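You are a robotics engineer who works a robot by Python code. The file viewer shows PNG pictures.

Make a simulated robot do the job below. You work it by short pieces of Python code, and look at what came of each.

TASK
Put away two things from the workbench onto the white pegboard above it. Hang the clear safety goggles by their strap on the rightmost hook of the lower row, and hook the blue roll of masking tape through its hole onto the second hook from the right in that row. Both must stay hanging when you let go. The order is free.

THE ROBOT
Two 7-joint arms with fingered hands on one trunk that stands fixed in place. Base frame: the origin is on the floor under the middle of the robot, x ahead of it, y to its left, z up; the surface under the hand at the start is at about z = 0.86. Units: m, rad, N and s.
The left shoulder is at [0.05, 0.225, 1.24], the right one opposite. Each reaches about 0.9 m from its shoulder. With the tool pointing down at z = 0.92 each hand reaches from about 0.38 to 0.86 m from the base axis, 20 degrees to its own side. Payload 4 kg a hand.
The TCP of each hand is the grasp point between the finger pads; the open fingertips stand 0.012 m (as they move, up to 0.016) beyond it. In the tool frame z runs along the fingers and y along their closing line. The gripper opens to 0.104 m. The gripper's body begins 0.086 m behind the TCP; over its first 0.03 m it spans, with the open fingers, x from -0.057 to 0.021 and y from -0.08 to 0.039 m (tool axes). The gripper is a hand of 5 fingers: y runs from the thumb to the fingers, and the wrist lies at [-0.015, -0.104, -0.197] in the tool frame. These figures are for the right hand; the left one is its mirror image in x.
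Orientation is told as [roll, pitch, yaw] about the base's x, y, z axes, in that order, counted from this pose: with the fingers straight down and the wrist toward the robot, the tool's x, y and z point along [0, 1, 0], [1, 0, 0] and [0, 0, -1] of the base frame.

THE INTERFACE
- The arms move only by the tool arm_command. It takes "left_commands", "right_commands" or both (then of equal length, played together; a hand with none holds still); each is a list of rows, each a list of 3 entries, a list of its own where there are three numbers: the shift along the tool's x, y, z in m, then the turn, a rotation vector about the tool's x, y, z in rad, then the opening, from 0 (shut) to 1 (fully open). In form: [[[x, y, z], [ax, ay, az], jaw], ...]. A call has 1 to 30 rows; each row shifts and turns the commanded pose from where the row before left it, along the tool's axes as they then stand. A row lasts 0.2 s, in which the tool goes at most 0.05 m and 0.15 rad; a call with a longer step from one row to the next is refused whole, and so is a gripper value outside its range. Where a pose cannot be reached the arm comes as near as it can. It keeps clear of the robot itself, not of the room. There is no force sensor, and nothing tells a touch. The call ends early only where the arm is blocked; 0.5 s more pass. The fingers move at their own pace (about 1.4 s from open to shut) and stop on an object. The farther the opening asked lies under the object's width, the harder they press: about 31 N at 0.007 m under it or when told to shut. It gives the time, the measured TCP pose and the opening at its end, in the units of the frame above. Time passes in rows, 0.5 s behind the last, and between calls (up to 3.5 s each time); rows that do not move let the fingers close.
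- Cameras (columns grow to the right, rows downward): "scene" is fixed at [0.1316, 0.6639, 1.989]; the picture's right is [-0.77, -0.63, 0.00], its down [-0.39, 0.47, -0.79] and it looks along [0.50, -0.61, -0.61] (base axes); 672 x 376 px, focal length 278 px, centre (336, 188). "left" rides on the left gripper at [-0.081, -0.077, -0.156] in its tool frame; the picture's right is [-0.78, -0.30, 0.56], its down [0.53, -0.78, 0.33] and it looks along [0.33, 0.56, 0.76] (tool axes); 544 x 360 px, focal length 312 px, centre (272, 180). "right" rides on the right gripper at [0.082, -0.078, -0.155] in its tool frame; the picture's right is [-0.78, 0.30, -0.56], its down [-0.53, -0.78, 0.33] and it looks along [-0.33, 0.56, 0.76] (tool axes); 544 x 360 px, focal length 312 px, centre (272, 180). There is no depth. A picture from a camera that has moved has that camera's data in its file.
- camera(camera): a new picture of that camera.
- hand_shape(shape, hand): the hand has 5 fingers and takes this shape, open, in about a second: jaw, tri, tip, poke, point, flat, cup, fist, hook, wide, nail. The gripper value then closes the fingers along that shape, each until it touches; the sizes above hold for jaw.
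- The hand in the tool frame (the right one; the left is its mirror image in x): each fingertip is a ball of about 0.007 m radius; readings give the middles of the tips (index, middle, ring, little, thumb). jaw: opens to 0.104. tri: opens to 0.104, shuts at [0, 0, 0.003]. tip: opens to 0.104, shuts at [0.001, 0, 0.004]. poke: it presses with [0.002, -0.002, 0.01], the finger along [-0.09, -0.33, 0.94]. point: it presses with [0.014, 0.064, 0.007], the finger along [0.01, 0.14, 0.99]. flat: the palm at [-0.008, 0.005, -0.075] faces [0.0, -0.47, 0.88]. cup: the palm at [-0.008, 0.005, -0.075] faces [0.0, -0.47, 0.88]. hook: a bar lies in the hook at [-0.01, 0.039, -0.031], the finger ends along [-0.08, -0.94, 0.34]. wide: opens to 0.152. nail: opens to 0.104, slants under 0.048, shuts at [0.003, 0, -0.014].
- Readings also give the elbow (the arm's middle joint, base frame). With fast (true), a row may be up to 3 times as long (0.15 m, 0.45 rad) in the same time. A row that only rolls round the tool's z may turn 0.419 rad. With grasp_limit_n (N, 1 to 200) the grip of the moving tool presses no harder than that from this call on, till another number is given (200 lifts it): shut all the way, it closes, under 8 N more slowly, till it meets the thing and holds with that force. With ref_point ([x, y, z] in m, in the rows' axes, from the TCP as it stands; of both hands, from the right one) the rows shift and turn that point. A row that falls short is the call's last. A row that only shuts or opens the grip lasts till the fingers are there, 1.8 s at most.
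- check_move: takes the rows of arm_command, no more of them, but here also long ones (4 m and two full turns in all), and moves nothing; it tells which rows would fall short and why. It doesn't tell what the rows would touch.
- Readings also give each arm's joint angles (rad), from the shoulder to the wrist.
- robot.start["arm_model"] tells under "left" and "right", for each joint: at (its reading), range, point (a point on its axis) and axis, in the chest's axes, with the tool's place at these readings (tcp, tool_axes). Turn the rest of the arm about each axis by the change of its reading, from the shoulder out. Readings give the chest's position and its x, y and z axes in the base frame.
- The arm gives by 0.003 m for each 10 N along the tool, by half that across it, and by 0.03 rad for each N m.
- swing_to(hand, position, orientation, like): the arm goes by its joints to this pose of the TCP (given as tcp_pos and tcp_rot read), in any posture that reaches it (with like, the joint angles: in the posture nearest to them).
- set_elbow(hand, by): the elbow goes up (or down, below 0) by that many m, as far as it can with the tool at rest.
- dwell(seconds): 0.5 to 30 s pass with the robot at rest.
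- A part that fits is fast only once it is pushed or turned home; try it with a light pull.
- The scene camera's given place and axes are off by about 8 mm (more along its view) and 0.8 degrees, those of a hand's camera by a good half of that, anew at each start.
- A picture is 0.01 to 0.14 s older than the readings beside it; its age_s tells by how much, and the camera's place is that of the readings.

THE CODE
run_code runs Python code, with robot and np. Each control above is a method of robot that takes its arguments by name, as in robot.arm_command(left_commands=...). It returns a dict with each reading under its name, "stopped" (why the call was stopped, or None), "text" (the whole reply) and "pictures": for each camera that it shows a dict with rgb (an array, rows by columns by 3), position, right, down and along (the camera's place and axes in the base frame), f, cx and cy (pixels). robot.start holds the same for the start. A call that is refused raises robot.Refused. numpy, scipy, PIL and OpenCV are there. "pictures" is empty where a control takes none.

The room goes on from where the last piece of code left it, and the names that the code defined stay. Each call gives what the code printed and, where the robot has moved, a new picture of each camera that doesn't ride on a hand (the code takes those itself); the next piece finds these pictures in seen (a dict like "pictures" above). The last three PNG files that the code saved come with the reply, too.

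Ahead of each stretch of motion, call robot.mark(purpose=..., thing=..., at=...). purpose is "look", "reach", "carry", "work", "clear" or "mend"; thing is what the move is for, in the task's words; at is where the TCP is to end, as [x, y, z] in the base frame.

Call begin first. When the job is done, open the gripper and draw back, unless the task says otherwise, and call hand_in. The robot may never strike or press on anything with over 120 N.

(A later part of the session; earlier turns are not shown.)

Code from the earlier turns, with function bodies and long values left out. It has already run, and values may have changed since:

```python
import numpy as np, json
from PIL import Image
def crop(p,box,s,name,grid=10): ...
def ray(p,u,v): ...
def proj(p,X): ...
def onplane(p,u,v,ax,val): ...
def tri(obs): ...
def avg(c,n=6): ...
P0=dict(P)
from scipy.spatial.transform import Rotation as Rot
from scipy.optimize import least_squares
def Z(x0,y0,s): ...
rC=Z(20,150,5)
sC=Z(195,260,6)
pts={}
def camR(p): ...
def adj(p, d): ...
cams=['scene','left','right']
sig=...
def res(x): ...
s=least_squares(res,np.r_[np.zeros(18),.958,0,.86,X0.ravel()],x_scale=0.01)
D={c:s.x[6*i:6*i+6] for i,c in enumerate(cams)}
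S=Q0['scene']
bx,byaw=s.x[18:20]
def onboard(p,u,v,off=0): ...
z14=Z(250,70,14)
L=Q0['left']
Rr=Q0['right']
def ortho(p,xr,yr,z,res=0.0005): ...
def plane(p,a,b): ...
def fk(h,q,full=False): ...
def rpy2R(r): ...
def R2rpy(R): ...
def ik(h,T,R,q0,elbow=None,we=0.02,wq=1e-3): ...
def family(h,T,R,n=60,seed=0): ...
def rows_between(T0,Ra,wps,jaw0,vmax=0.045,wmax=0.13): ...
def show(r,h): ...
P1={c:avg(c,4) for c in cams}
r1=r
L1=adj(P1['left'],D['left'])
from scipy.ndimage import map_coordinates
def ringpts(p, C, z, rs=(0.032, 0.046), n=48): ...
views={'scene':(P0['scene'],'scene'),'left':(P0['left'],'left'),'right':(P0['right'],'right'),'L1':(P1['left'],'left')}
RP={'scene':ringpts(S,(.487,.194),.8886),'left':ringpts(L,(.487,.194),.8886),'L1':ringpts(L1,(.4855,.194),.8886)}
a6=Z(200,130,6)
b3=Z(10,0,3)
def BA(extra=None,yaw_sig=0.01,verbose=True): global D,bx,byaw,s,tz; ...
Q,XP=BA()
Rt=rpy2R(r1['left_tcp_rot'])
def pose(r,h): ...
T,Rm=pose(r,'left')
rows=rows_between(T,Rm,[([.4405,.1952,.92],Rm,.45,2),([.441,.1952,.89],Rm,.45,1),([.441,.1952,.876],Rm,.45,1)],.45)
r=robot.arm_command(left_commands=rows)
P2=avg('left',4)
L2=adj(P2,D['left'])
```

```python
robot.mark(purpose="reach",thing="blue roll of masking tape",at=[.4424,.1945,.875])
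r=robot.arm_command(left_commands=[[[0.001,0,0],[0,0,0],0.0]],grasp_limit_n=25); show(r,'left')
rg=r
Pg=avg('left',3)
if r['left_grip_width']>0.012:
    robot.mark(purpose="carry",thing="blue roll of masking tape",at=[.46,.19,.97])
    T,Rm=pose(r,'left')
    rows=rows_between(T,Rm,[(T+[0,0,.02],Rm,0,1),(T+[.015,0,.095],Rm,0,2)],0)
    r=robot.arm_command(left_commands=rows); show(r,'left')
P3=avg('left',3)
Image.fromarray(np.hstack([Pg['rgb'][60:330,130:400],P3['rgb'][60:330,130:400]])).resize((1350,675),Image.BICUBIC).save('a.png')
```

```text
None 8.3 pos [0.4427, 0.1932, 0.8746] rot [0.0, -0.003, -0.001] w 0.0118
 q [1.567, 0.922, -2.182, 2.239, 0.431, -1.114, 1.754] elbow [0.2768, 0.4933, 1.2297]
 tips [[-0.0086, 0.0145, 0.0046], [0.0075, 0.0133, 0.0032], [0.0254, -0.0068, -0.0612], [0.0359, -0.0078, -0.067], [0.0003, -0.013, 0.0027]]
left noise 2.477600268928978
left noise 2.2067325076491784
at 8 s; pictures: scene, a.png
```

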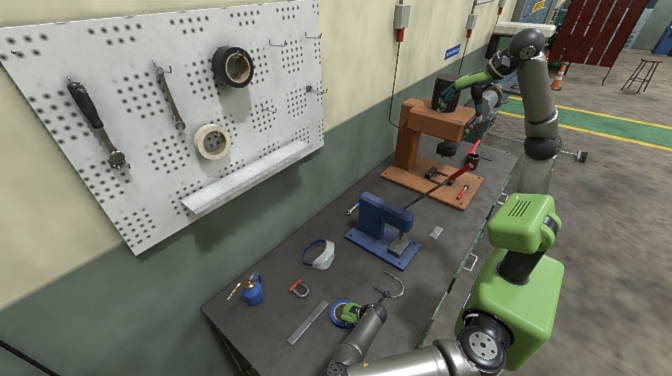

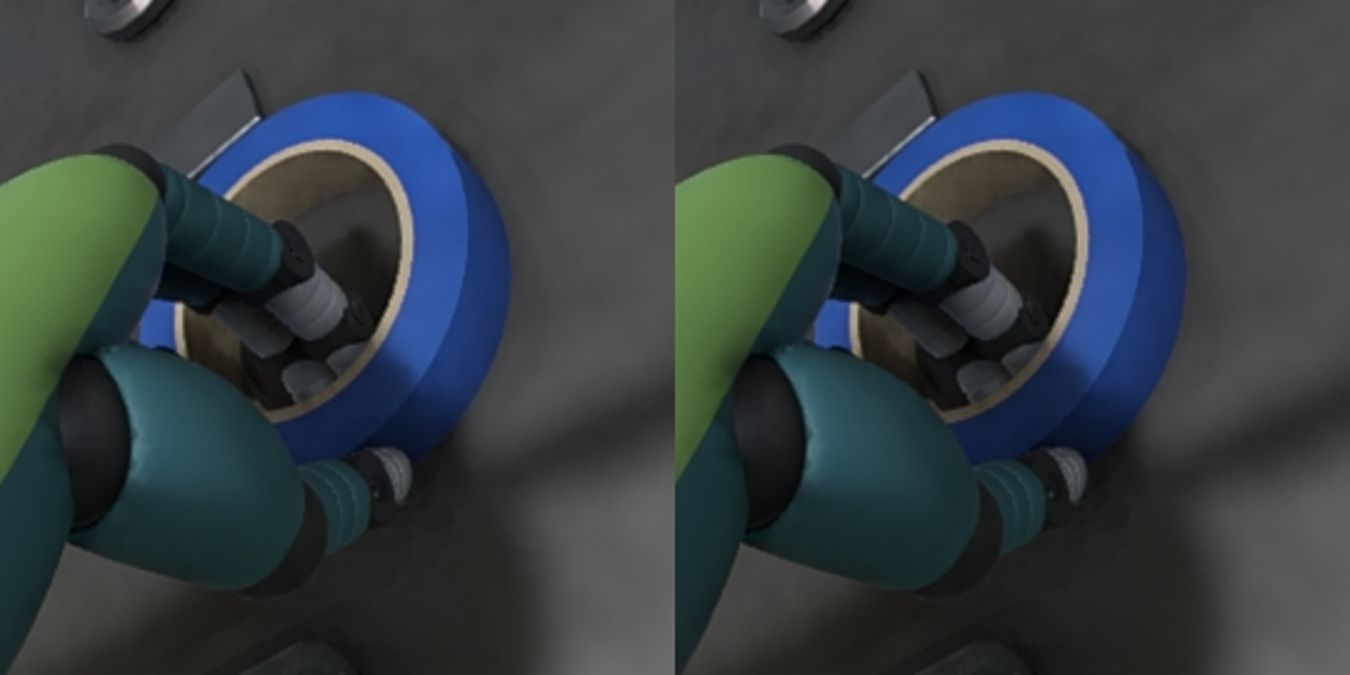

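```python
def toolcam(p,r,h):
    T,Rm=pose(r,h); q=dict(p); q['position']=Rm.T@(p['position']-T)
    for k in ['right','down','along']: q[k]=Rm.T@p[k]
    return q
def circ(c,n,rad,m=72):
    n=n/np.linalg.norm(n); a=np.cross(n,[0,1,0]) if abs(n[1])<.9 else np.cross(n,[1,0,0]); a/=np.linalg.norm(a); b=np.cross(n,a)
    t=np.linspace(0,2*np.pi,m,endpoint=False); return c+rad*(np.outer(np.cos(t),a)+np.outer(np.sin(t),b))
def corepix(p):
    im=p['rgb'].astype(float); m=(im[...,0]>im[...,2]+10)&(im[...,0]>95)
    m[:100]=0;m[260:]=0;m[:,:180]=0;m[:,320:]=0
    v,u=np.nonzero(m); return np.stack([u+.5,v+.5],1)
def fit_tape(p,x0):
    uv=corepix(p)
    def f(x):
        n=np.array([x[3],x[4],1]);n/=np.linalg.norm(n)
        d=np.array([ray(p,*w)[1] for w in uv]);o=p['position']
        t=((x[:3]-o)@n)/(d@n);X=o+t[:,None]*d
        return np.linalg.norm(X-x[:3],axis=1)-0.0396
    f_=least_squares(f,x0,loss='cauchy',f_scale=.001,x_scale=[.01,.01,.01,.2,.2]); return f_.x,len(uv),np.median(abs(f_.fun))
def draw(p,Xs,name,box=None,sc=3):
    from PIL import ImageDraw
    box=box or (0,0,p['rgb'].shape[1],p['rgb'].shape[0])
    im=crop(p,box,sc,name,20); d=ImageDraw.Draw(im)
    for X in Xs:
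        for u,v in np.atleast_2d(proj(p,X)):
            a,b=(u-box[0])*sc,(v-box[1])*sc; d.ellipse([a-1,b-1,a+1,b+1],fill=(255,0,0))
    im.save(name)
tc=toolcam(adj(P3,D['left']),r,'left')
x,n_,e=fit_tape(tc,[0,.047,-.008,0,0]); print(x,n_,e,np.degrees(np.arctan(x[3:])))
nn=np.array([x[3],x[4],1]);nn/=np.linalg.norm(nn)
draw(tc,[circ(x[:3],nn,.0396),circ(x[:3],nn,.0562),circ(x[:3]+.024*nn,nn,.0562)],'a.png',(160,70,360,290),5)
tapeT=(x[:3],nn)
```

```text
[ 0.002   0.0484 -0.0092 -0.017  -0.0169] 544 0.0006514740520915281 [-0.9738 -0.9656]
at 8 s; pictures: a.png
```

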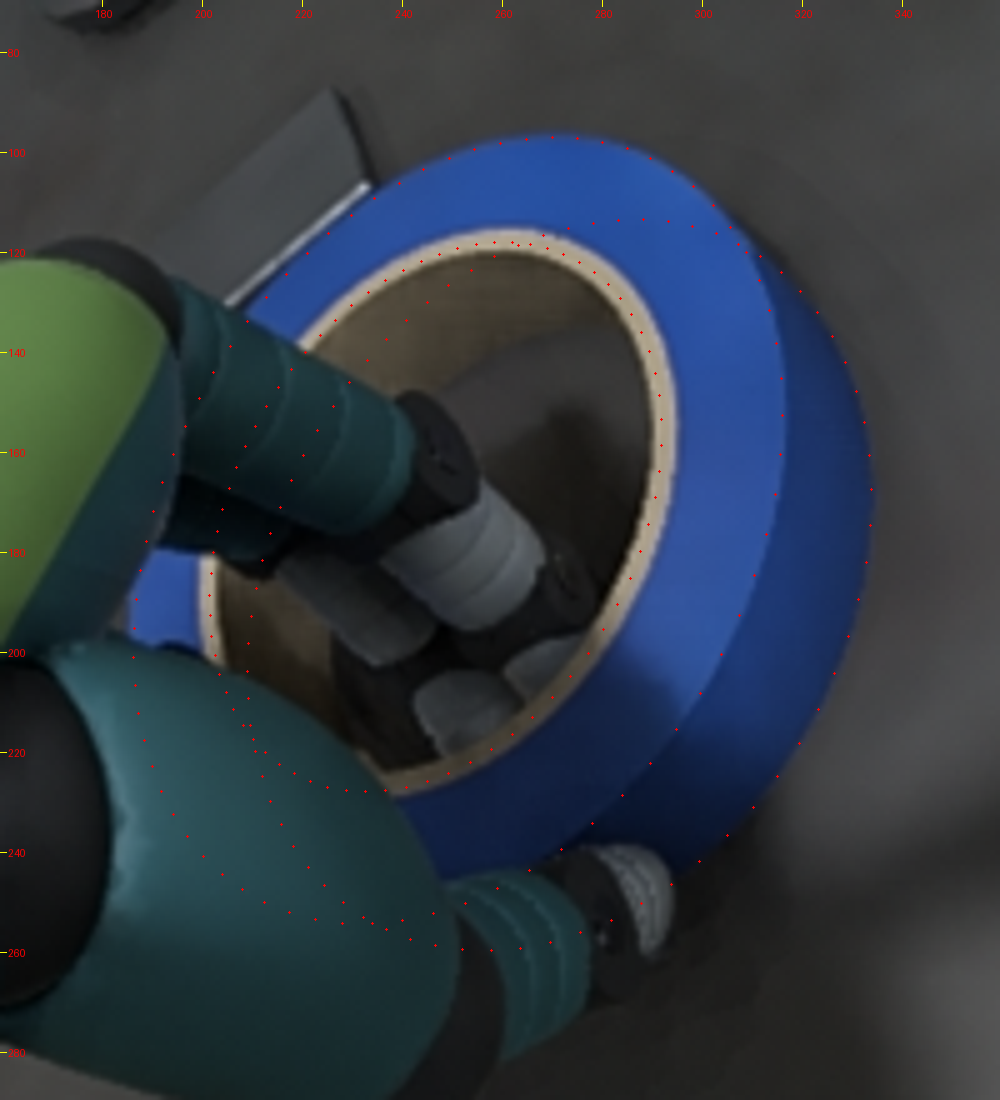

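```python
def Rpy(p,y,ro=0): return rpy2R(np.radians([ro,p,y]))
HC={'left':toolcam(adj(P3,D['left']),r,'left'),'right':toolcam(adj(P0['right'],D['right']),robot.start,'right')}
def camat(h,T,Rm):
    q=dict(HC[h]); q['position']=np.array(T)+Rm@HC[h]['position']
    for k in ['right','down','along']: q[k]=Rm@HC[h][k]
    return q
S=Q['scene']
H={}
for nm,b,e,t in [('h2',(178,552),(352,596),(368,538)),('h1a',(815,308),(1015,341),(1030,282)),('h1b',(850,284),(1070,320),(1080,268))]:
    B=onboard(S,*z14(*b),0.004); E=onplane(S,*z14(*e),1,B[1]); T_=onplane(S,*z14(*t),1,B[1]); H[nm]=np.array([B,E,T_]); print(nm,B,E,T_)
for T_,p_,y_ in [([.68,.14,1.40],-62,-8),([.72,.125,1.45],-68,-9),([.75,.115,1.49],-70,-10),([.78,.105,1.54],-70,-10),([.82,.095,1.555],-70,-10)]:
    c=camat('left',T_,Rpy(p_,y_)); print(T_,proj(c,H['h2']).round().tolist(),proj(c,H['h1a']).round().tolist())
def sim(h,q,T0,Ra,rows,pr=True):
    q=np.array(q);T_=np.array(T0,float);R_=Ra.copy();out=[]
    for d,rv,j in rows:
        T_=T_+R_@np.array(d);R_=R_@Rot.from_rotvec(rv).as_matrix()
        q,e1,e2,E=ik(h,T_,R_,q); out.append(q)
        if pr: print(T_,np.round(q,2),round(e1,4),E)
    return out
T,Rm=pose(r,'left')
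wp=[(T+[0,0,.02],Rm,0,1),([.465,.192,.98],Rpy(-6,0),0,2),([.56,.17,1.2],Rpy(-35,-4),0),([.72,.125,1.45],Rpy(-68,-9),0)]
rows=rows_between(T,Rm,wp,0)
rows2=rows_between(T,Rm,wp+[([.81,.10,1.555],Rpy(-70,-10),0),([.872,.085,1.55],Rpy(-70,-10),0),([.89,.083,1.525],Rpy(-70,-10),0)],0)
_=sim('left',r['left_joint angles'],T,Rm,rows2)
print(len(rows),robot.check_move(left_commands=rows2)['text'])
```

```text
h2 [0.9736 0.0769 1.5947] [0.9026 0.0769 1.6007] [0.8927 0.0769 1.6184]
h1a [ 0.976  -0.1677  1.5936] [ 0.8944 -0.1677  1.6009] [ 0.8877 -0.1677  1.6193]
h1b [ 0.9761 -0.1836  1.5967] [ 0.8868 -0.1836  1.6043] [ 0.8823 -0.1836  1.6203]
[0.68, 0.14, 1.4] [[285.0, 75.0], [272.0, 54.0], [264.0, 41.0]] [[428.0, -30.0], [442.0, -80.0], [434.0, -96.0]]
[0.72, 0.125, 1.45] [[300.0, 119.0], [287.0, 99.0], [278.0, 85.0]] [[457.0, 15.0], [474.0, -35.0], [465.0, -51.0]]
[0.75, 0.115, 1.49] [[306.0, 147.0], [293.0, 128.0], [283.0, 113.0]] [[477.0, 40.0], [500.0, -11.0], [490.0, -29.0]]
[0.78, 0.105, 1.54] [[315.0, 179.0], [302.0, 164.0], [291.0, 148.0]] [[506.0, 64.0], [541.0, 11.0], [531.0, -9.0]]
[0.82, 0.095, 1.555] [[309.0, 190.0], [292.0, 176.0], [280.0, 157.0]] [[524.0, 61.0], [572.0, -1.0], [559.0, -25.0]]
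[0.4427 0.1932 0.8946] [ 1.61  0.94 -2.17  2.27  0.48 -1.13  1.73] 0.0 [0.2712 0.497  1.2384]
[0.4539 0.1926 0.9373] [ 1.7   0.96 -2.14  2.32  0.54 -1.16  1.69] 0.0 [0.2632 0.5028 1.257 ]
[0.465 0.192 0.98 ] [ 1.79  0.99 -2.1   2.35  0.61 -1.19  1.65] 0.0 [0.2552 0.5071 1.2746]
[0.4808 0.1883 1.0167] [ 1.84  0.99 -2.06  2.36  0.61 -1.2   1.64] 0.0 [0.2507 0.5087 1.2859]
[0.4967 0.1847 1.0533] [ 1.89  1.   -2.03  2.37  0.6  -1.21  1.62] 0.0 [0.2469 0.5095 1.2966]
[0.5125 0.181  1.09  ] [ 1.94  1.   -1.99  2.36  0.6  -1.21  1.6 ] 0.0 [0.244  0.5093 1.3066]
[0.5283 0.1773 1.1267] [ 1.98  0.99 -1.96  2.34  0.59 -1.2   1.59] 0.0 [0.2418 0.5084 1.3159]
[0.5442 0.1737 1.1633] [ 2.02  0.99 -1.93  2.32  0.57 -1.19  1.57] 0.0 [0.2406 0.5068 1.3247]
[0.56 0.17 1.2 ] [ 2.05  0.98 -1.9   2.28  0.55 -1.16  1.56] 0.0 [0.2404 0.5044 1.3328]
[0.5829 0.1636 1.2357] [ 2.07  0.95 -1.87  2.22  0.52 -1.13  1.55] 0.0 [0.2457 0.4979 1.3407]
[0.6057 0.1571 1.2714] [ 2.08  0.91 -1.85  2.14  0.48 -1.08  1.55] 0.0 [0.2521 0.4903 1.3479]
[0.6286 0.1507 1.3071] [ 2.09  0.88 -1.82  2.06  0.43 -1.03  1.55] 0.0 [0.2597 0.4816 1.3545]
[0.6514 0.1443 1.3429] [ 2.09  0.84 -1.8   1.97  0.38 -0.98  1.56] 0.0 [0.2683 0.4715 1.3603]
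[0.6743 0.1379 1.3786] [ 2.09  0.79 -1.77  1.87  0.32 -0.92  1.58] 0.0 [0.2781 0.4599 1.3653]
[0.6971 0.1314 1.4143] [ 2.08  0.74 -1.75  1.76  0.25 -0.86  1.6 ] 0.0 [0.289  0.4464 1.3694]
[0.72  0.125 1.45 ] [ 2.07  0.68 -1.72  1.64  0.17 -0.79  1.63] 0.0 [0.3012 0.4306 1.3724]
[0.7425 0.1188 1.4762] [ 2.08  0.61 -1.72  1.51  0.2  -0.72  1.6 ] 0.0 [0.3104 0.4106 1.3837]
[0.765  0.1125 1.5025] [ 2.1   0.54 -1.72  1.35  0.25 -0.64  1.57] 0.0 [0.3193 0.3875 1.3949]
[0.7875 0.1063 1.5288] [ 2.12  0.45 -1.73  1.18  0.3  -0.56  1.53] 0.0 [0.3276 0.3604 1.4058]
[0.81  0.1   1.555] [ 2.14  0.35 -1.75  0.98  0.39 -0.45  1.48] 0.0 [0.3353 0.3271 1.4164]
[0.841  0.0925 1.5525] [ 2.1   0.24 -1.77  0.76  0.42 -0.35  1.45] 0.0 [0.3497 0.2891 1.4102]
[0.872 0.085 1.55 ] [ 2.06  0.06 -1.88  0.42  0.68 -0.18  1.29] 0.0 [0.3616 0.2279 1.4006]
[0.89  0.083 1.525] [ 2.   -0.03 -1.99  0.22  0.93 -0.08  1.13] 0.0001 [0.3708 0.195  1.3782]
16 every row is in reach
left fingertips at the last pose, as now bent (base frame): [[0.898, 0.076, 1.535], [0.9, 0.091, 1.534], [0.837, 0.121, 1.537], [0.833, 0.132, 1.538], [0.89, 0.086, 1.51]]
at 8 s; pictures: scene
```

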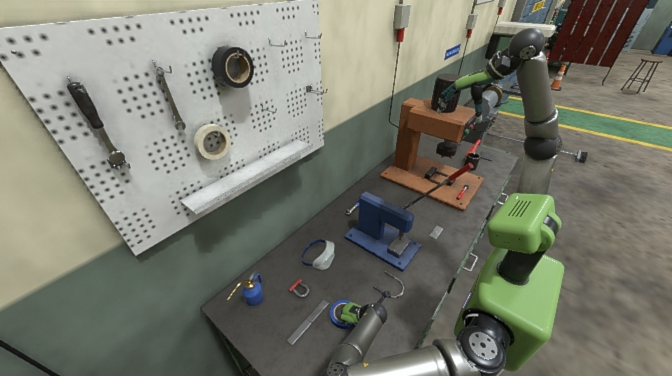

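```python
robot.mark(purpose="carry",thing="blue roll of masking tape",at=[.70,.13,1.42])
rows=rows_between(T,Rm,[(T+[0,0,.02],Rm,0,1),([.465,.192,.98],Rpy(-6,0),0,2),([.51,.182,1.09],Rpy(-20,-2),0)],0)
r=robot.arm_command(left_commands=rows); show(r,'left')
P4=avg('left',4); r4=r
x,n_,e=fit_tape(toolcam(adj(P4,D['left']),r,'left'),[0,.047,-.008,0,0]); print(x,n_,e)
Image.fromarray(P4['rgb']).resize((1088,720),Image.BICUBIC).save('a.png')
if r['stopped'] is None and r['left_grip_width']>0.008 and abs(x[4])<0.15:
    T,Rm=pose(r,'left')
    rows=rows_between(T,Rm,[([.56,.17,1.2],Rpy(-35,-4),0),([.70,.13,1.42],Rpy(-65,-8.5),0)],0)
    r=robot.arm_command(left_commands=rows); show(r,'left')
    P5=avg('left',5); r5=r
    Image.fromarray(P5['rgb']).resize((1088,720),Image.BICUBIC).save('b.png')
```

```text
None 10.0 pos [0.5107, 0.1822, 1.0892] rot [-0.002, -0.342, -0.029] w 0.0117
 q [1.93, 1.0, -1.972, 2.356, 0.623, -1.218, 1.585] elbow [0.2432, 0.5077, 1.3022]
 tips [[-0.0086, 0.0145, 0.0046], [0.0074, 0.0137, 0.003], [0.0251, -0.0037, -0.0656], [0.0371, -0.0047, -0.0715], [0.0002, -0.0125, 0.0018]]
left noise 5.451716477146451
[ 0.0004  0.0499 -0.0063 -0.0005 -0.0463] 517 0.0006537530388564736
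None 12.3 pos [0.696, 0.132, 1.4213] rot [0.012, -1.137, -0.165] w 0.0109
 q [2.054, 0.75, -1.71, 1.768, 0.206, -0.852, 1.592] elbow [0.2899, 0.4475, 1.3626]
 tips [[-0.0086, 0.0145, 0.0046], [0.008, 0.0126, 0.0045], [0.0251, -0.0037, -0.0656], [0.0371, -0.0047, -0.0715], [-0.0007, -0.0129, 0.0022]]
left noise 4.2336026099778294
at 12 s; pictures: scene, a.png, b.png
```

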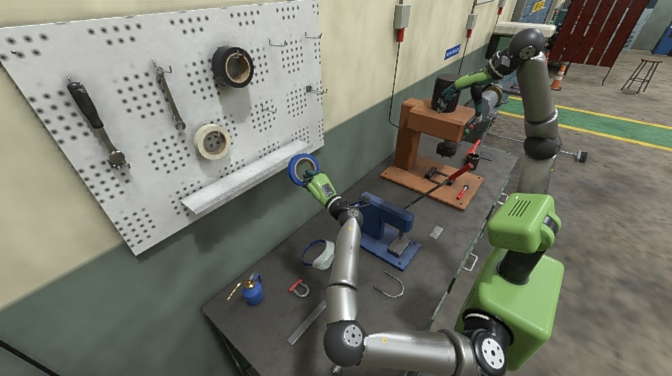

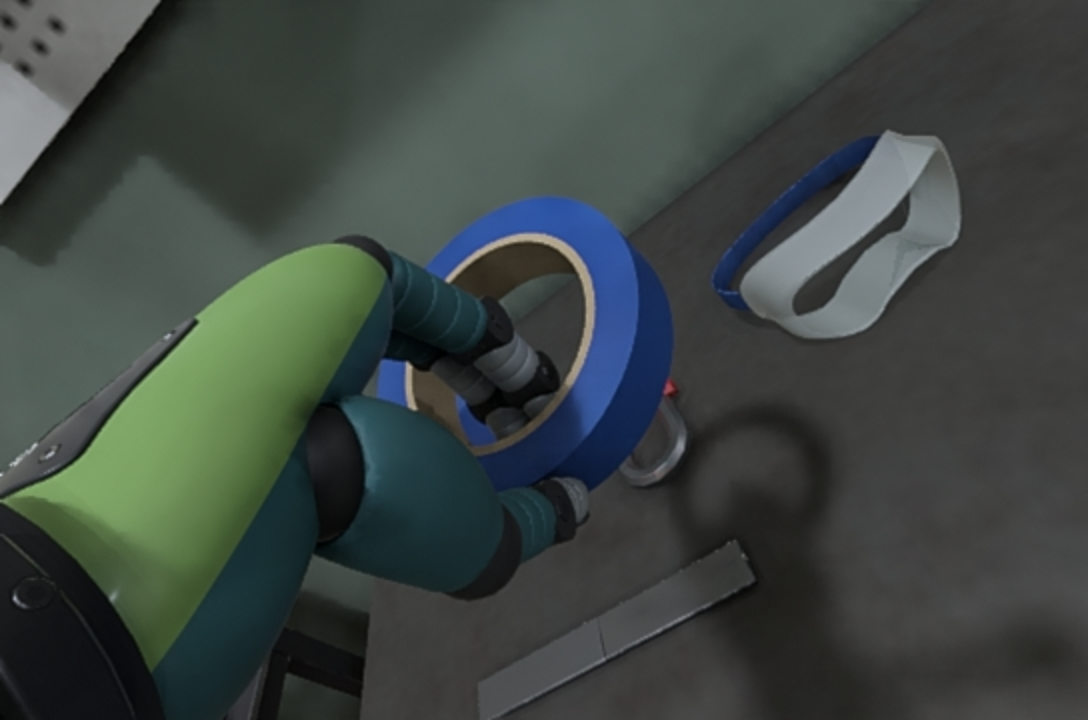

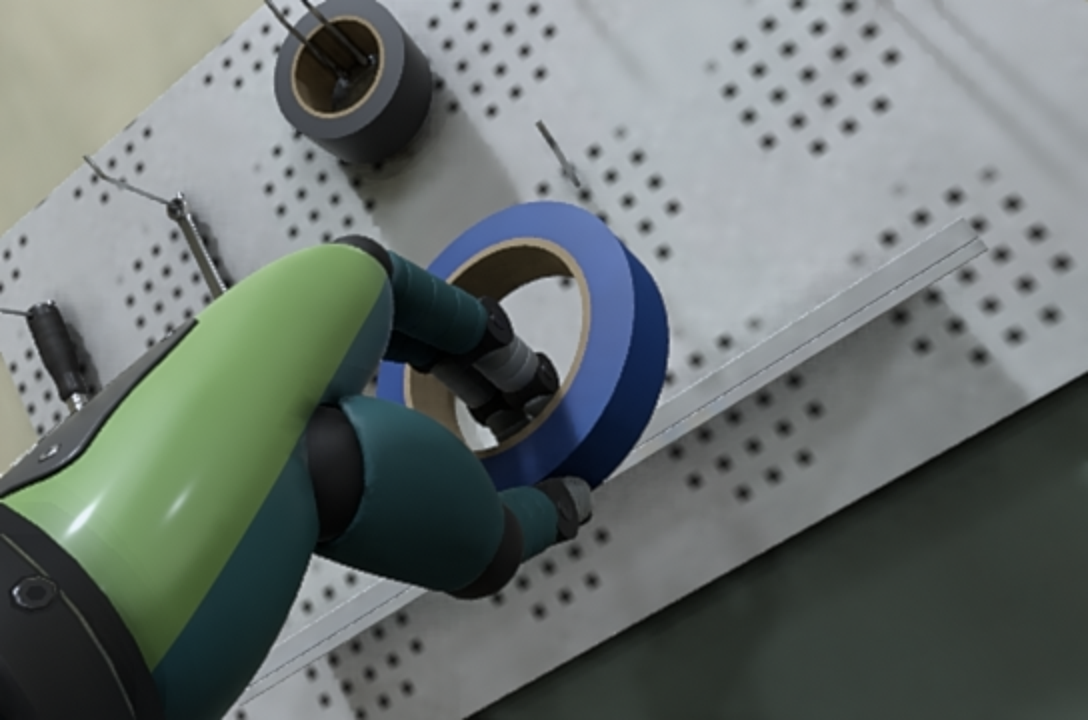

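```python
from scipy import ndimage as ndi
def blobs(p,sg,thr=0.10):
    g=p['rgb'].astype(float).mean(2); lg=np.log(g+10)
    d=ndi.gaussian_filter(lg,sg*2.5)-ndi.gaussian_filter(lg,sg*.7)
    mx=(d==ndi.maximum_filter(d,int(sg*3)|1))&(d>thr); out=[]
    for v,u in zip(*np.nonzero(mx)):
        k=int(round(sg*2.2))+1
        if u<k or v<k or u>=g.shape[1]-k or v>=g.shape[0]-k: continue
        w=g[v-k:v+k+1,u-k:u+k+1]; b=np.r_[w[0],w[-1],w[:,0],w[:,-1]]
        if b.std()/b.mean()>0.07 or b.mean()<90: continue
        w=np.clip(np.median(b)-w-0.25*(np.median(b)-w.min()),0,None); yy,xx=np.mgrid[-k:k+1,-k:k+1]
        out.append((u+.5+(w*xx).sum()/w.sum(),v+.5+(w*yy).sum()/w.sum()))
    return np.array(out)
bs=blobs(P0['scene'],1.0); bs=bs[(bs[:,0]<325)&(bs[:,1]<255)]
Bs=np.array([onboard(Q['scene'],*b) for b in bs]); print(len(bs))
def addview(name,p,cam,sg=1.8,maxn=28,tol=0.008):
    views[name]=(p,cam); c=adj(p,D[cam]); b=blobs(p,sg); B=np.array([onboard(c,*w) for w in b])
    M=[]
    for i,X in enumerate(B):
        d=np.linalg.norm(Bs-X,axis=1); j=d.argmin()
        if d[j]<tol: M.append((i,j,(Bs[j]-X)))
    dd=np.array([m[2] for m in M]); print(name,len(b),len(M),dd.mean(0),dd.std(0))
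    for i,j,_ in M[::max(1,len(M)//maxn)]:
        pts.setdefault(f'bs{j}',{'scene':tuple(bs[j])})[name]=tuple(b[i])
addview('L5',P5,'left')
L5=adj(P5,D['left'])
draw(L5,[H['h2']],'a.png',(240,40,340,130),10)
L4=adj(P4,D['left'])
crop(P4,(340,50,500,190),7,'b.png')
```

```text
195
L5 103 55 [ 0.     -0.     -0.0053] [0.     0.0017 0.0013]
at 12 s; pictures: a.png, b.png
```

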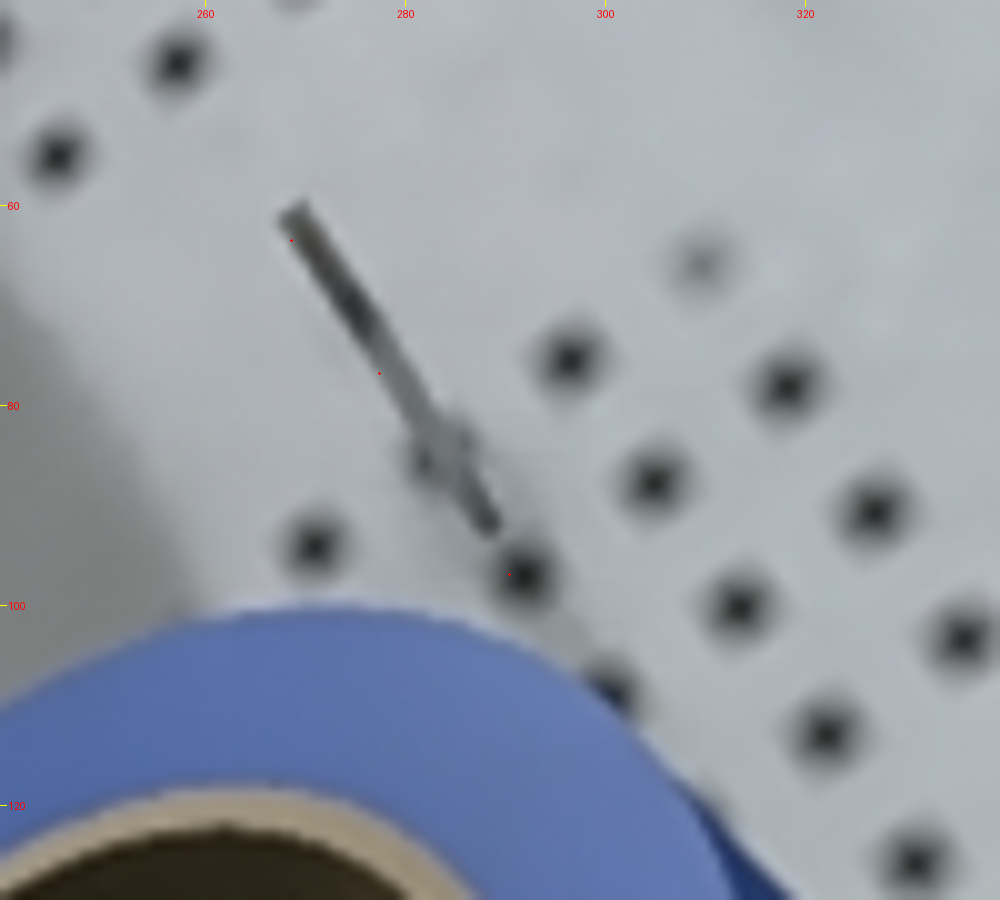

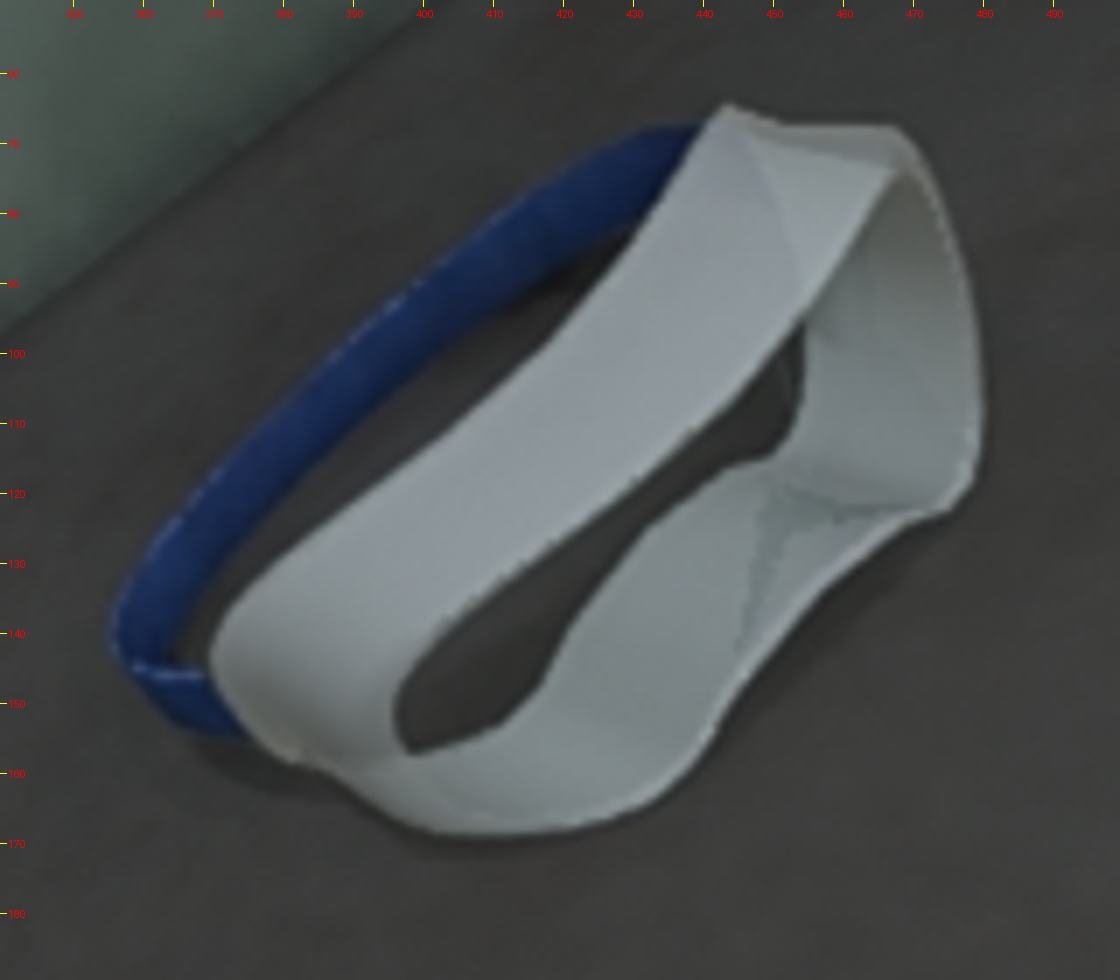

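```python
z10=Z(240,40,10)
pts['k2tip']={'scene':z14(368,538),'L5':z10(291,208)}
views['L4']=(P4,'left')
pts['f1']['L4']=(368.5,269.5);pts['f2']['L4']=(379,291);pts['f3']['L4']=(238.7,340.8)
import time;t0=time.time()
Q,XP=BA(); print(time.time()-t0)
print(XP['k2tip'])
S=Q['scene']
for nm,b,e,t in [('h2',(178,552),(352,596),(368,538)),('h1a',(815,308),(1015,341),(1030,282)),('h1b',(850,284),(1070,320),(1080,268))]:
    B=onboard(S,*z14(*b),0.004); E=onplane(S,*z14(*e),1,B[1]); T_=onplane(S,*z14(*t),1,B[1]); H[nm]=np.array([B,E,T_]); print(nm,B,E,T_)
print('base from L5',onboard(Q['L5'],*z10(488,520),.004), tri([(S,*z14(178,552)),(Q['L5'],*z10(488,520))]))
print('bend',tri([(S,*z14(352,596)),(Q['L5'],*z10(372,335))]))
x,n_,e=fit_tape(toolcam(adj(P5,D['left']),r,'left'),[0,.047,-.008,0,0]); print(x,n_,e)
```

```text
cost 20.120278481081584 {'scene': array([-0.0025,  0.0028, -0.0081,  0.0016, -0.0031,  0.0072]), 'left': array([ 0.0005,  0.0024, -0.0061, -0.0036,  0.0015,  0.0102]), 'right': array([ 0.0016,  0.0005,  0.0005, -0.0025,  0.0054,  0.0014])} 
board,yaw,table,tape [ 0.974  -0.0055  0.8599  0.4863  0.1947  0.8839  0.0394] 
sd [0.002  0.0022 0.0026 0.0016 0.0027 0.0025 0.0002]
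25.888078451156616
[0.8909 0.0733 1.6187]
h2 [0.9696 0.0749 1.5959] [0.8991 0.0749 1.6017] [0.8893 0.0749 1.6193]
h1a [ 0.971  -0.1695  1.5952] [ 0.8898 -0.1695  1.6023] [ 0.8832 -0.1695  1.6208]
h1b [ 0.971  -0.1853  1.5983] [ 0.8822 -0.1853  1.6058] [ 0.8777 -0.1853  1.6218]
base from L5 [0.9696 0.0737 1.5996] (array([0.9675, 0.0749, 1.5976]), [array([ 0.3, -0.3]), array([-0.3,  1. ])])
bend (array([0.8997, 0.074 , 1.6016]), [array([ 0.1, -0.1]), array([-0.1,  0.3])])
[ 0.0032  0.0481 -0.0052  0.0027 -0.0413] 526 0.0006707315688751735
at 12 s; pictures: none, as the robot has not moved
```

```python
HC['left']=toolcam(adj(P3,D['left']),rg,'left')
Ft=np.array([.002,.0855,.020]); Rh=Rpy(-71,-9)
def tcpF(F): return np.array(F)-Rh@Ft
T,Rm=pose(r,'left')
wpA=[(tcpF([.815,.082,1.612]),Rh,0),(tcpF([.86,.074,1.632]),Rh,0,2)]
wpB=[(tcpF([.915,.074,1.632]),Rh,0,3),(tcpF([.93,.074,1.618]),Rh,0,1),(tcpF([.93,.074,1.604]),Rh,0,1)]
rows=rows_between(T,Rm,wpA+wpB,0)
qs=sim('left',r['left_joint angles'],T,Rm,rows)
ck=robot.check_move(left_commands=rows); print(ck['text'])
if 'every row is in reach' in ck['text']:
    robot.mark(purpose="carry",thing="blue roll of masking tape",at=list(map(float,wpA[-1][0])))
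    r=robot.arm_command(left_commands=rows_between(T,Rm,wpA,0)); show(r,'left'); print(wpA[-1][0],R2rpy(Rh))
    P6=avg('left',5); r6=r; S6=avg('scene',2)
    L6=adj(P6,D['left'])
    x,n_,e=fit_tape(toolcam(L6,r,'left'),[0,.047,-.008,0,0]); print(x,n_,e)
    draw(L6,[H['h2'],XP['k2tip']],'a.png',(160,70,360,290),5)
    crop(S6,(230,70,350,170),8,'b.png')
```

```text
[0.7141 0.1208 1.4504] [ 2.07  0.68 -1.7   1.66  0.22 -0.81  1.58] 0.0 [0.3008 0.4299 1.3742]
[0.7323 0.1097 1.4795] [ 2.09  0.61 -1.69  1.54  0.24 -0.77  1.56] 0.0 [0.3108 0.4088 1.3852]
[0.7504 0.0985 1.5086] [ 2.1   0.53 -1.68  1.4   0.25 -0.71  1.55] 0.0 [0.32   0.3854 1.3957]
[0.7685 0.0873 1.5377] [ 2.11  0.45 -1.68  1.25  0.27 -0.65  1.53] 0.0 [0.3285 0.3588 1.4056]
[0.791  0.0833 1.5477] [ 2.11  0.38 -1.69  1.11  0.29 -0.58  1.5 ] 0.0 [0.3367 0.3359 1.4085]
[0.8135 0.0793 1.5577] [ 2.1   0.3  -1.7   0.94  0.34 -0.49  1.47] 0.0 [0.3445 0.3086 1.4109]
[0.8318 0.0793 1.5577] [ 2.09  0.24 -1.71  0.81  0.35 -0.42  1.45] 0.0 [0.3511 0.2888 1.4078]
[0.8502 0.0793 1.5577] [ 2.07  0.17 -1.73  0.66  0.4  -0.34  1.42] 0.0 [0.3573 0.2636 1.4043]
[0.8685 0.0793 1.5577] [ 2.05  0.06 -1.78  0.43  0.56 -0.22  1.31] 0.0 [0.3625 0.2259 1.3989]
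[0.8835 0.0793 1.5437] [ 2.   -0.05 -1.81  0.19  0.89 -0.11  0.98] 0.0002 [0.3684 0.1876 1.3819]
[0.8835 0.0793 1.5297] [ 1.97  0.04 -1.6   0.37  0.38 -0.2   1.29] 0.0 [0.3736 0.2185 1.3747]
every row is in reach
left fingertips at the last pose, as now bent (base frame): [[0.892, 0.07, 1.541], [0.894, 0.085, 1.54], [0.826, 0.113, 1.547], [0.823, 0.126, 1.548], [0.883, 0.078, 1.516]]
None 14.0 pos [0.8167, 0.08, 1.5577] rot [-0.025, -1.24, -0.138] w 0.0108
 q [2.103, 0.291, -1.705, 0.925, 0.332, -0.482, 1.487] elbow [0.3447, 0.306, 1.4089]
 tips [[-0.0077, 0.013, 0.0042], [0.0073, 0.0135, 0.0041], [0.0251, -0.0037, -0.0656], [0.0371, -0.0047, -0.0715], [-0.0007, -0.0129, 0.0022]]
[0.8135 0.0793 1.5577] [-0.     -1.2392 -0.1571]
left noise 6.0903944731659605
scene noise 0.40043350008443096
[ 0.0036  0.0532  0.0005  0.0526 -0.0225] 654 0.0008836759828801145
at 14 s; pictures: scene, a.png, b.png
```

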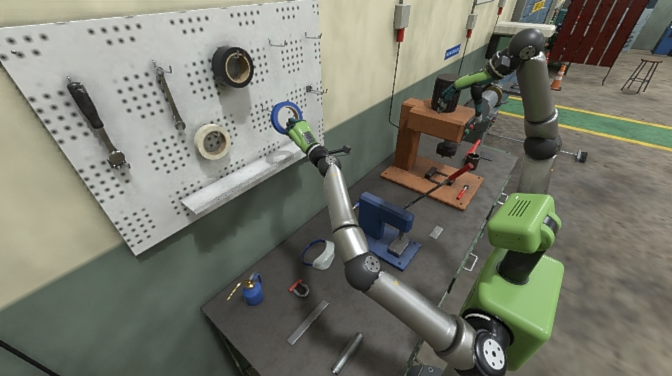

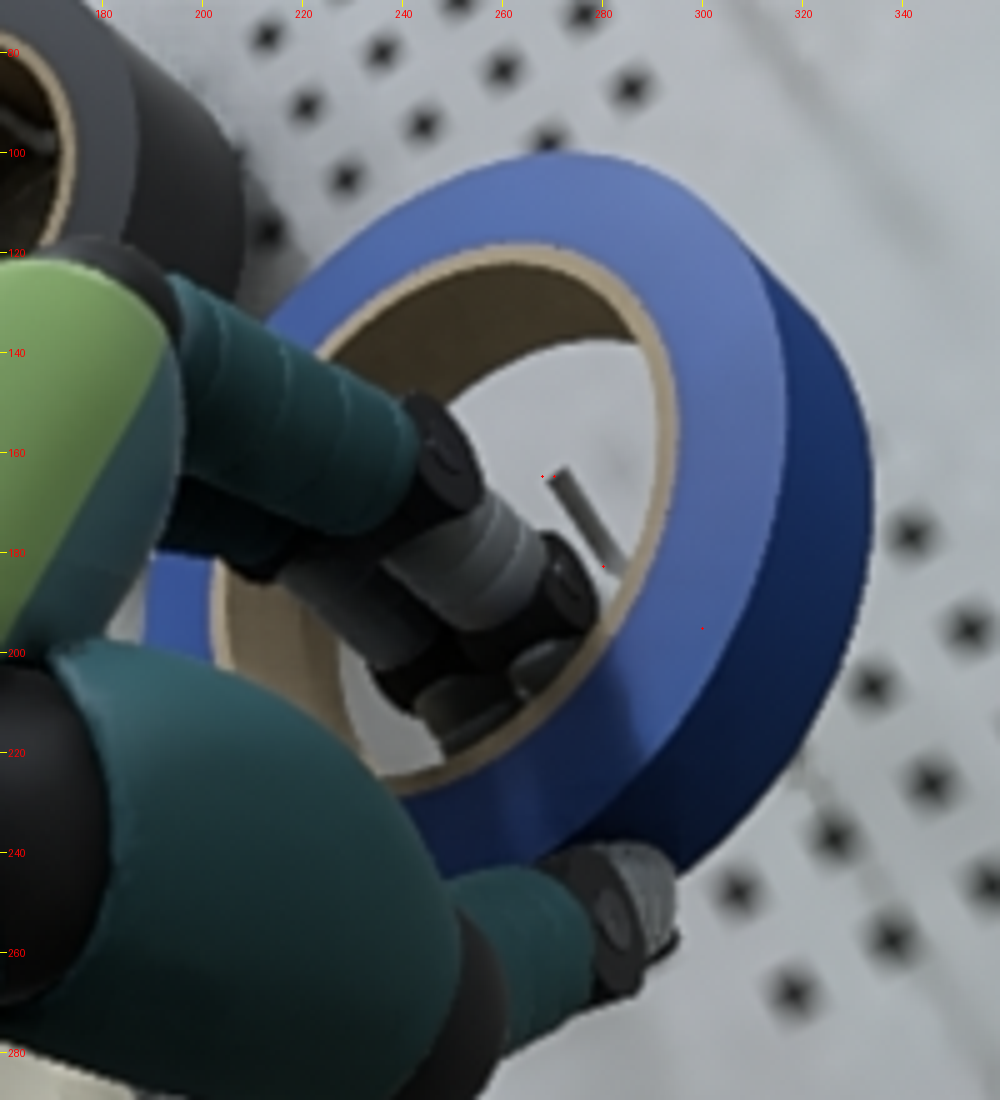

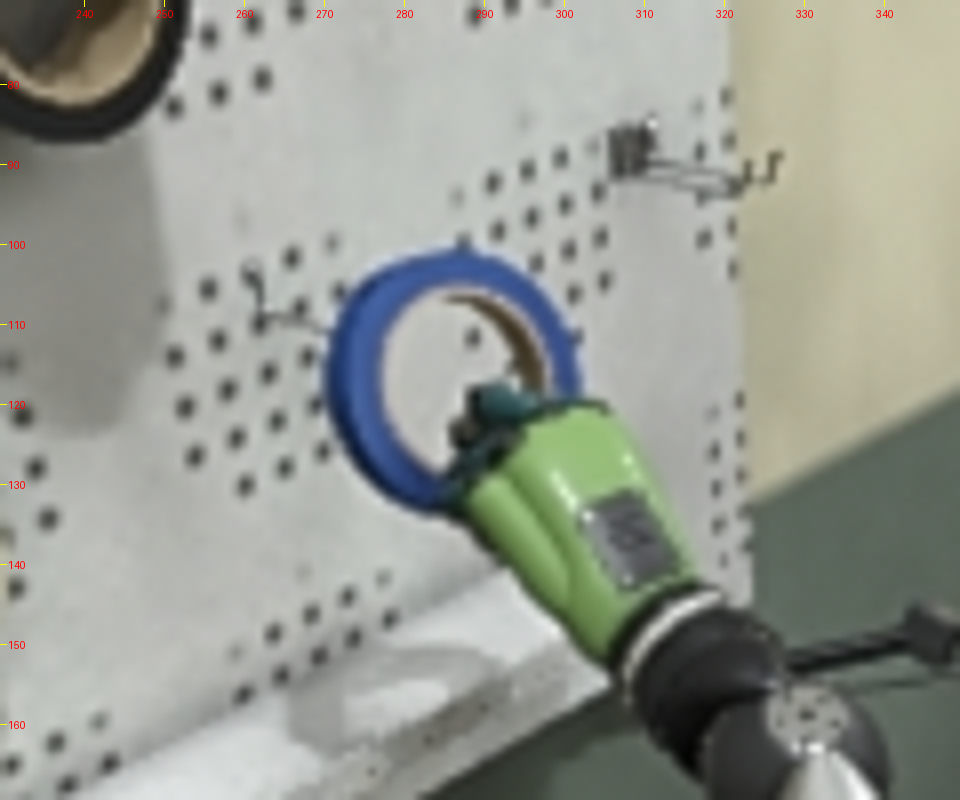

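```python
z5=Z(160,70,5)
tip,e=tri([(S,*z14(368,538)),(Q['L5'],*z10(291,208)),(L6,*z5(557,473))]); print(tip,e)
T,Rm=pose(r,'left'); print('F now',T+Rm@Ft)
y2=0.0735
wpB=[(tcpF([.912,y2,1.632]),Rh,0,3),(tcpF([.924,y2,1.618]),Rh,0,1),(tcpF([.930,y2,1.608]),Rh,0,1),(tcpF([.931,y2,1.604]),Rh,0,1)]
rows=rows_between(T,Rm,wpB,0)
ck=robot.check_move(left_commands=rows); print(ck['text'])
if 'every row is in reach' in ck['text']:
    robot.mark(purpose="carry",thing="blue roll of masking tape",at=list(map(float,wpB[-1][0])))
    r=robot.arm_command(left_commands=rows); show(r,'left'); T,Rm=pose(r,'left'); print('F now',T+Rm@Ft)
    P7=avg('left',5); r7=r; S7=avg('scene',2)
    L7=adj(P7,D['left'])
    draw(L7,[np.linspace(H['h2'][0],H['h2'][1],8),tip],'a.png',(160,50,360,270),5)
    crop(S7,(230,70,350,170),8,'b.png')
```

```text
[0.8912 0.0731 1.6188] [array([ 0.1, -0.1]), array([ 0.2, -0. ]), array([-0.3,  0.6])]
F now [0.8632 0.0751 1.6321]
every row is in reach
left fingertips at the last pose, as now bent (base frame): [[0.889, 0.069, 1.54], [0.892, 0.084, 1.54], [0.824, 0.112, 1.547], [0.82, 0.125, 1.548], [0.881, 0.077, 1.516]]
None 15.6 pos [0.8835, 0.0781, 1.5295] rot [0.018, -1.241, -0.167] w 0.0115
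 q [1.986, 0.045, -1.693, 0.398, 0.347, -0.209, 1.405] elbow [0.3739, 0.2211, 1.3774]
 tips [[-0.0077, 0.013, 0.0042], [0.0119, 0.0134, 0.003], [0.0251, -0.0037, -0.0656], [0.0371, -0.0047, -0.0715], [-0.0003, -0.0135, 0.0026]]
F now [0.9298 0.0727 1.6039]
left noise 5.622589813103979
scene noise 0.40002255889057753
at 16 s; pictures: scene, a.png, b.png
```

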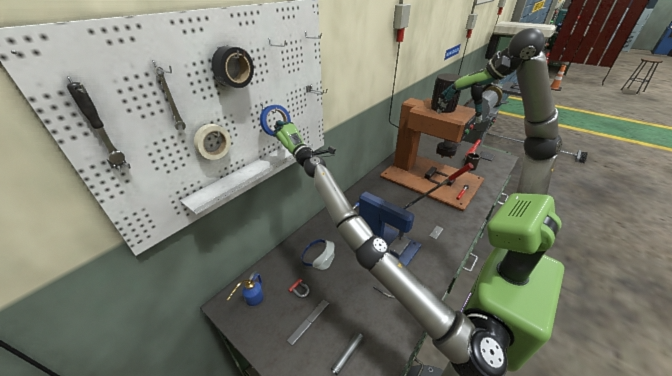

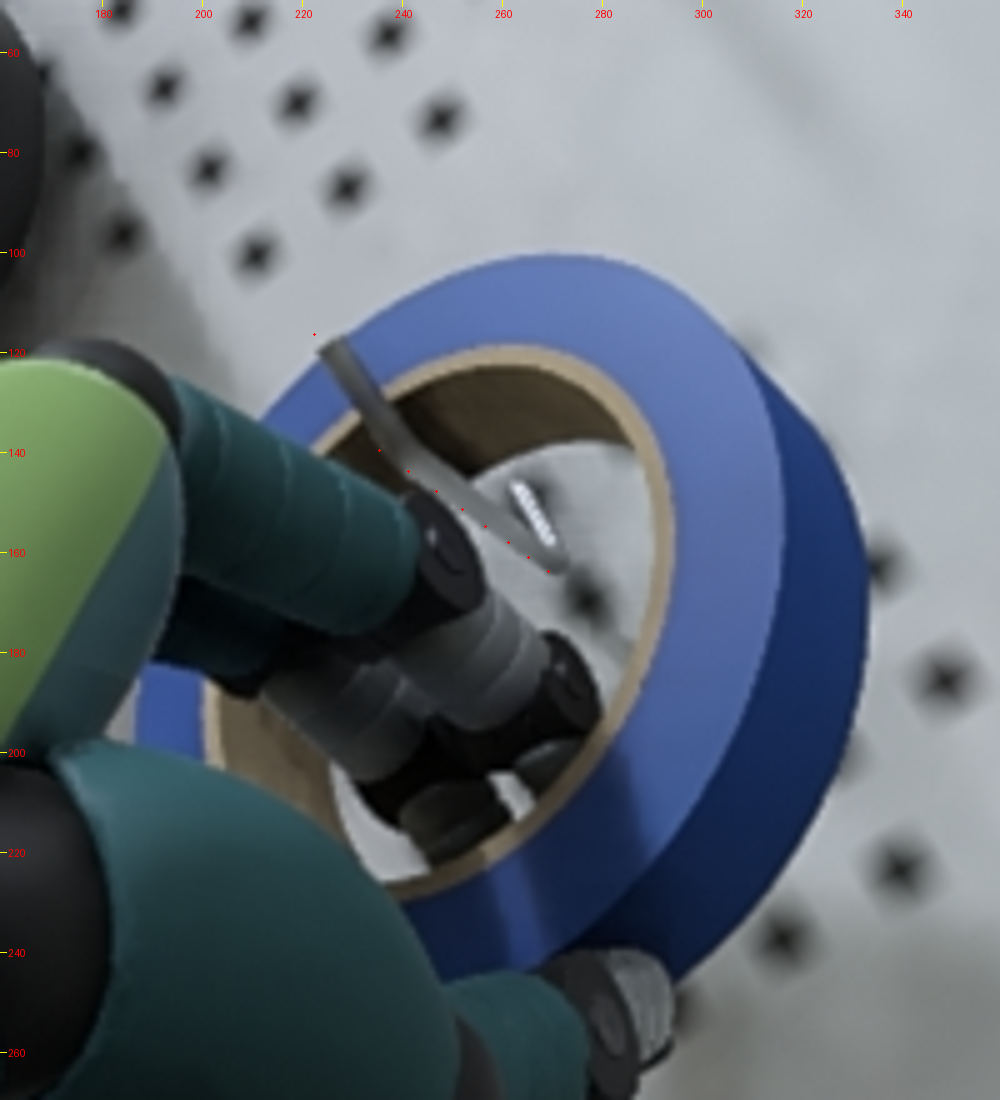

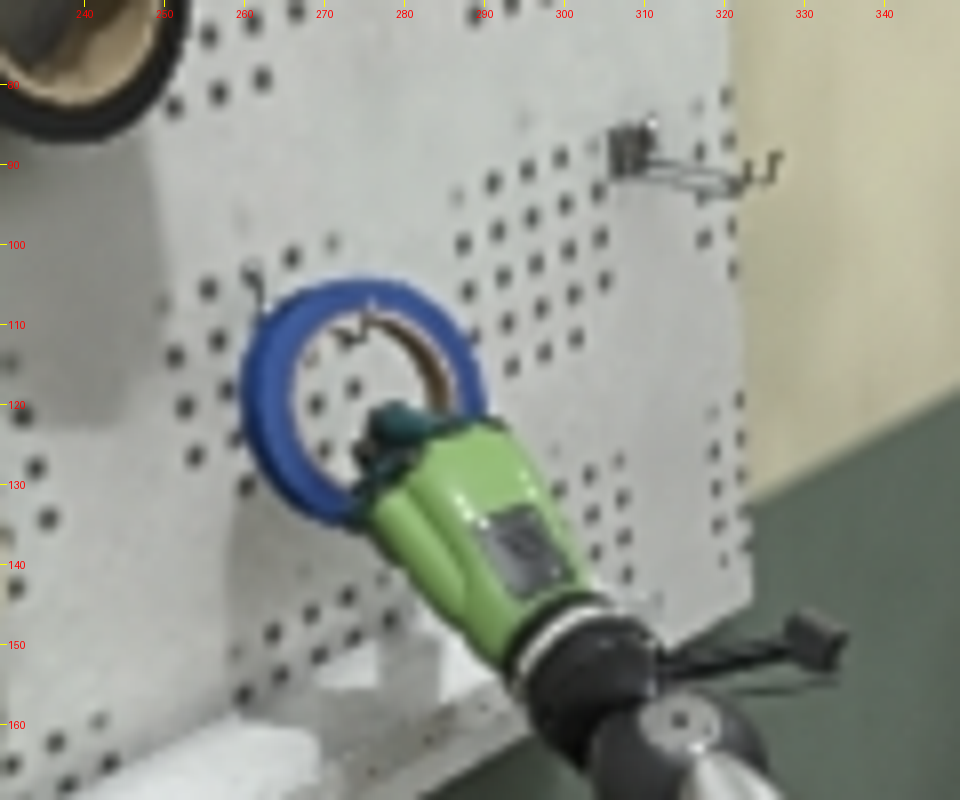

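```python
T,Rm=pose(r,'left')
robot.mark(purpose="clear",thing="blue roll of masking tape",at=list(map(float,T-0.07*Rm[:,2])))
rows=[[[0,-0.0008,0],[0,0,0],0.1],[[0,0,0],[0,0,0],0.33],[[0,0,-0.01],[0,0,0],0.33],[[0,-0.004,-0.025],[0,0,0],0.33],[[0,-0.012,-0.035],[0,0,0],0.33]]
r=robot.arm_command(left_commands=rows); show(r,'left')
P8=avg('left',2); S8=avg('scene',1)
Image.fromarray(P8['rgb']).resize((1088,720),Image.BICUBIC).save('a.png')
crop(S8,(230,70,350,170),8,'b.png')
```

```text
None 18.4 pos [0.8117, 0.0895, 1.536] rot [0.015, -1.24, -0.162] w 0.0349
 q [2.059, 0.358, -1.658, 1.04, 0.248, -0.538, 1.501] elbow [0.3464, 0.3283, 1.3946]
 tips [[-0.0091, 0.024, 0.0028], [0.0085, 0.0236, 0.0037], [0.0254, -0.0075, -0.055], [0.0365, -0.008, -0.0621], [0.0001, -0.0248, 0.0028]]
left noise 8.568755957244008
scene noise 0.0
at 18 s; pictures: scene, a.png, b.png
```

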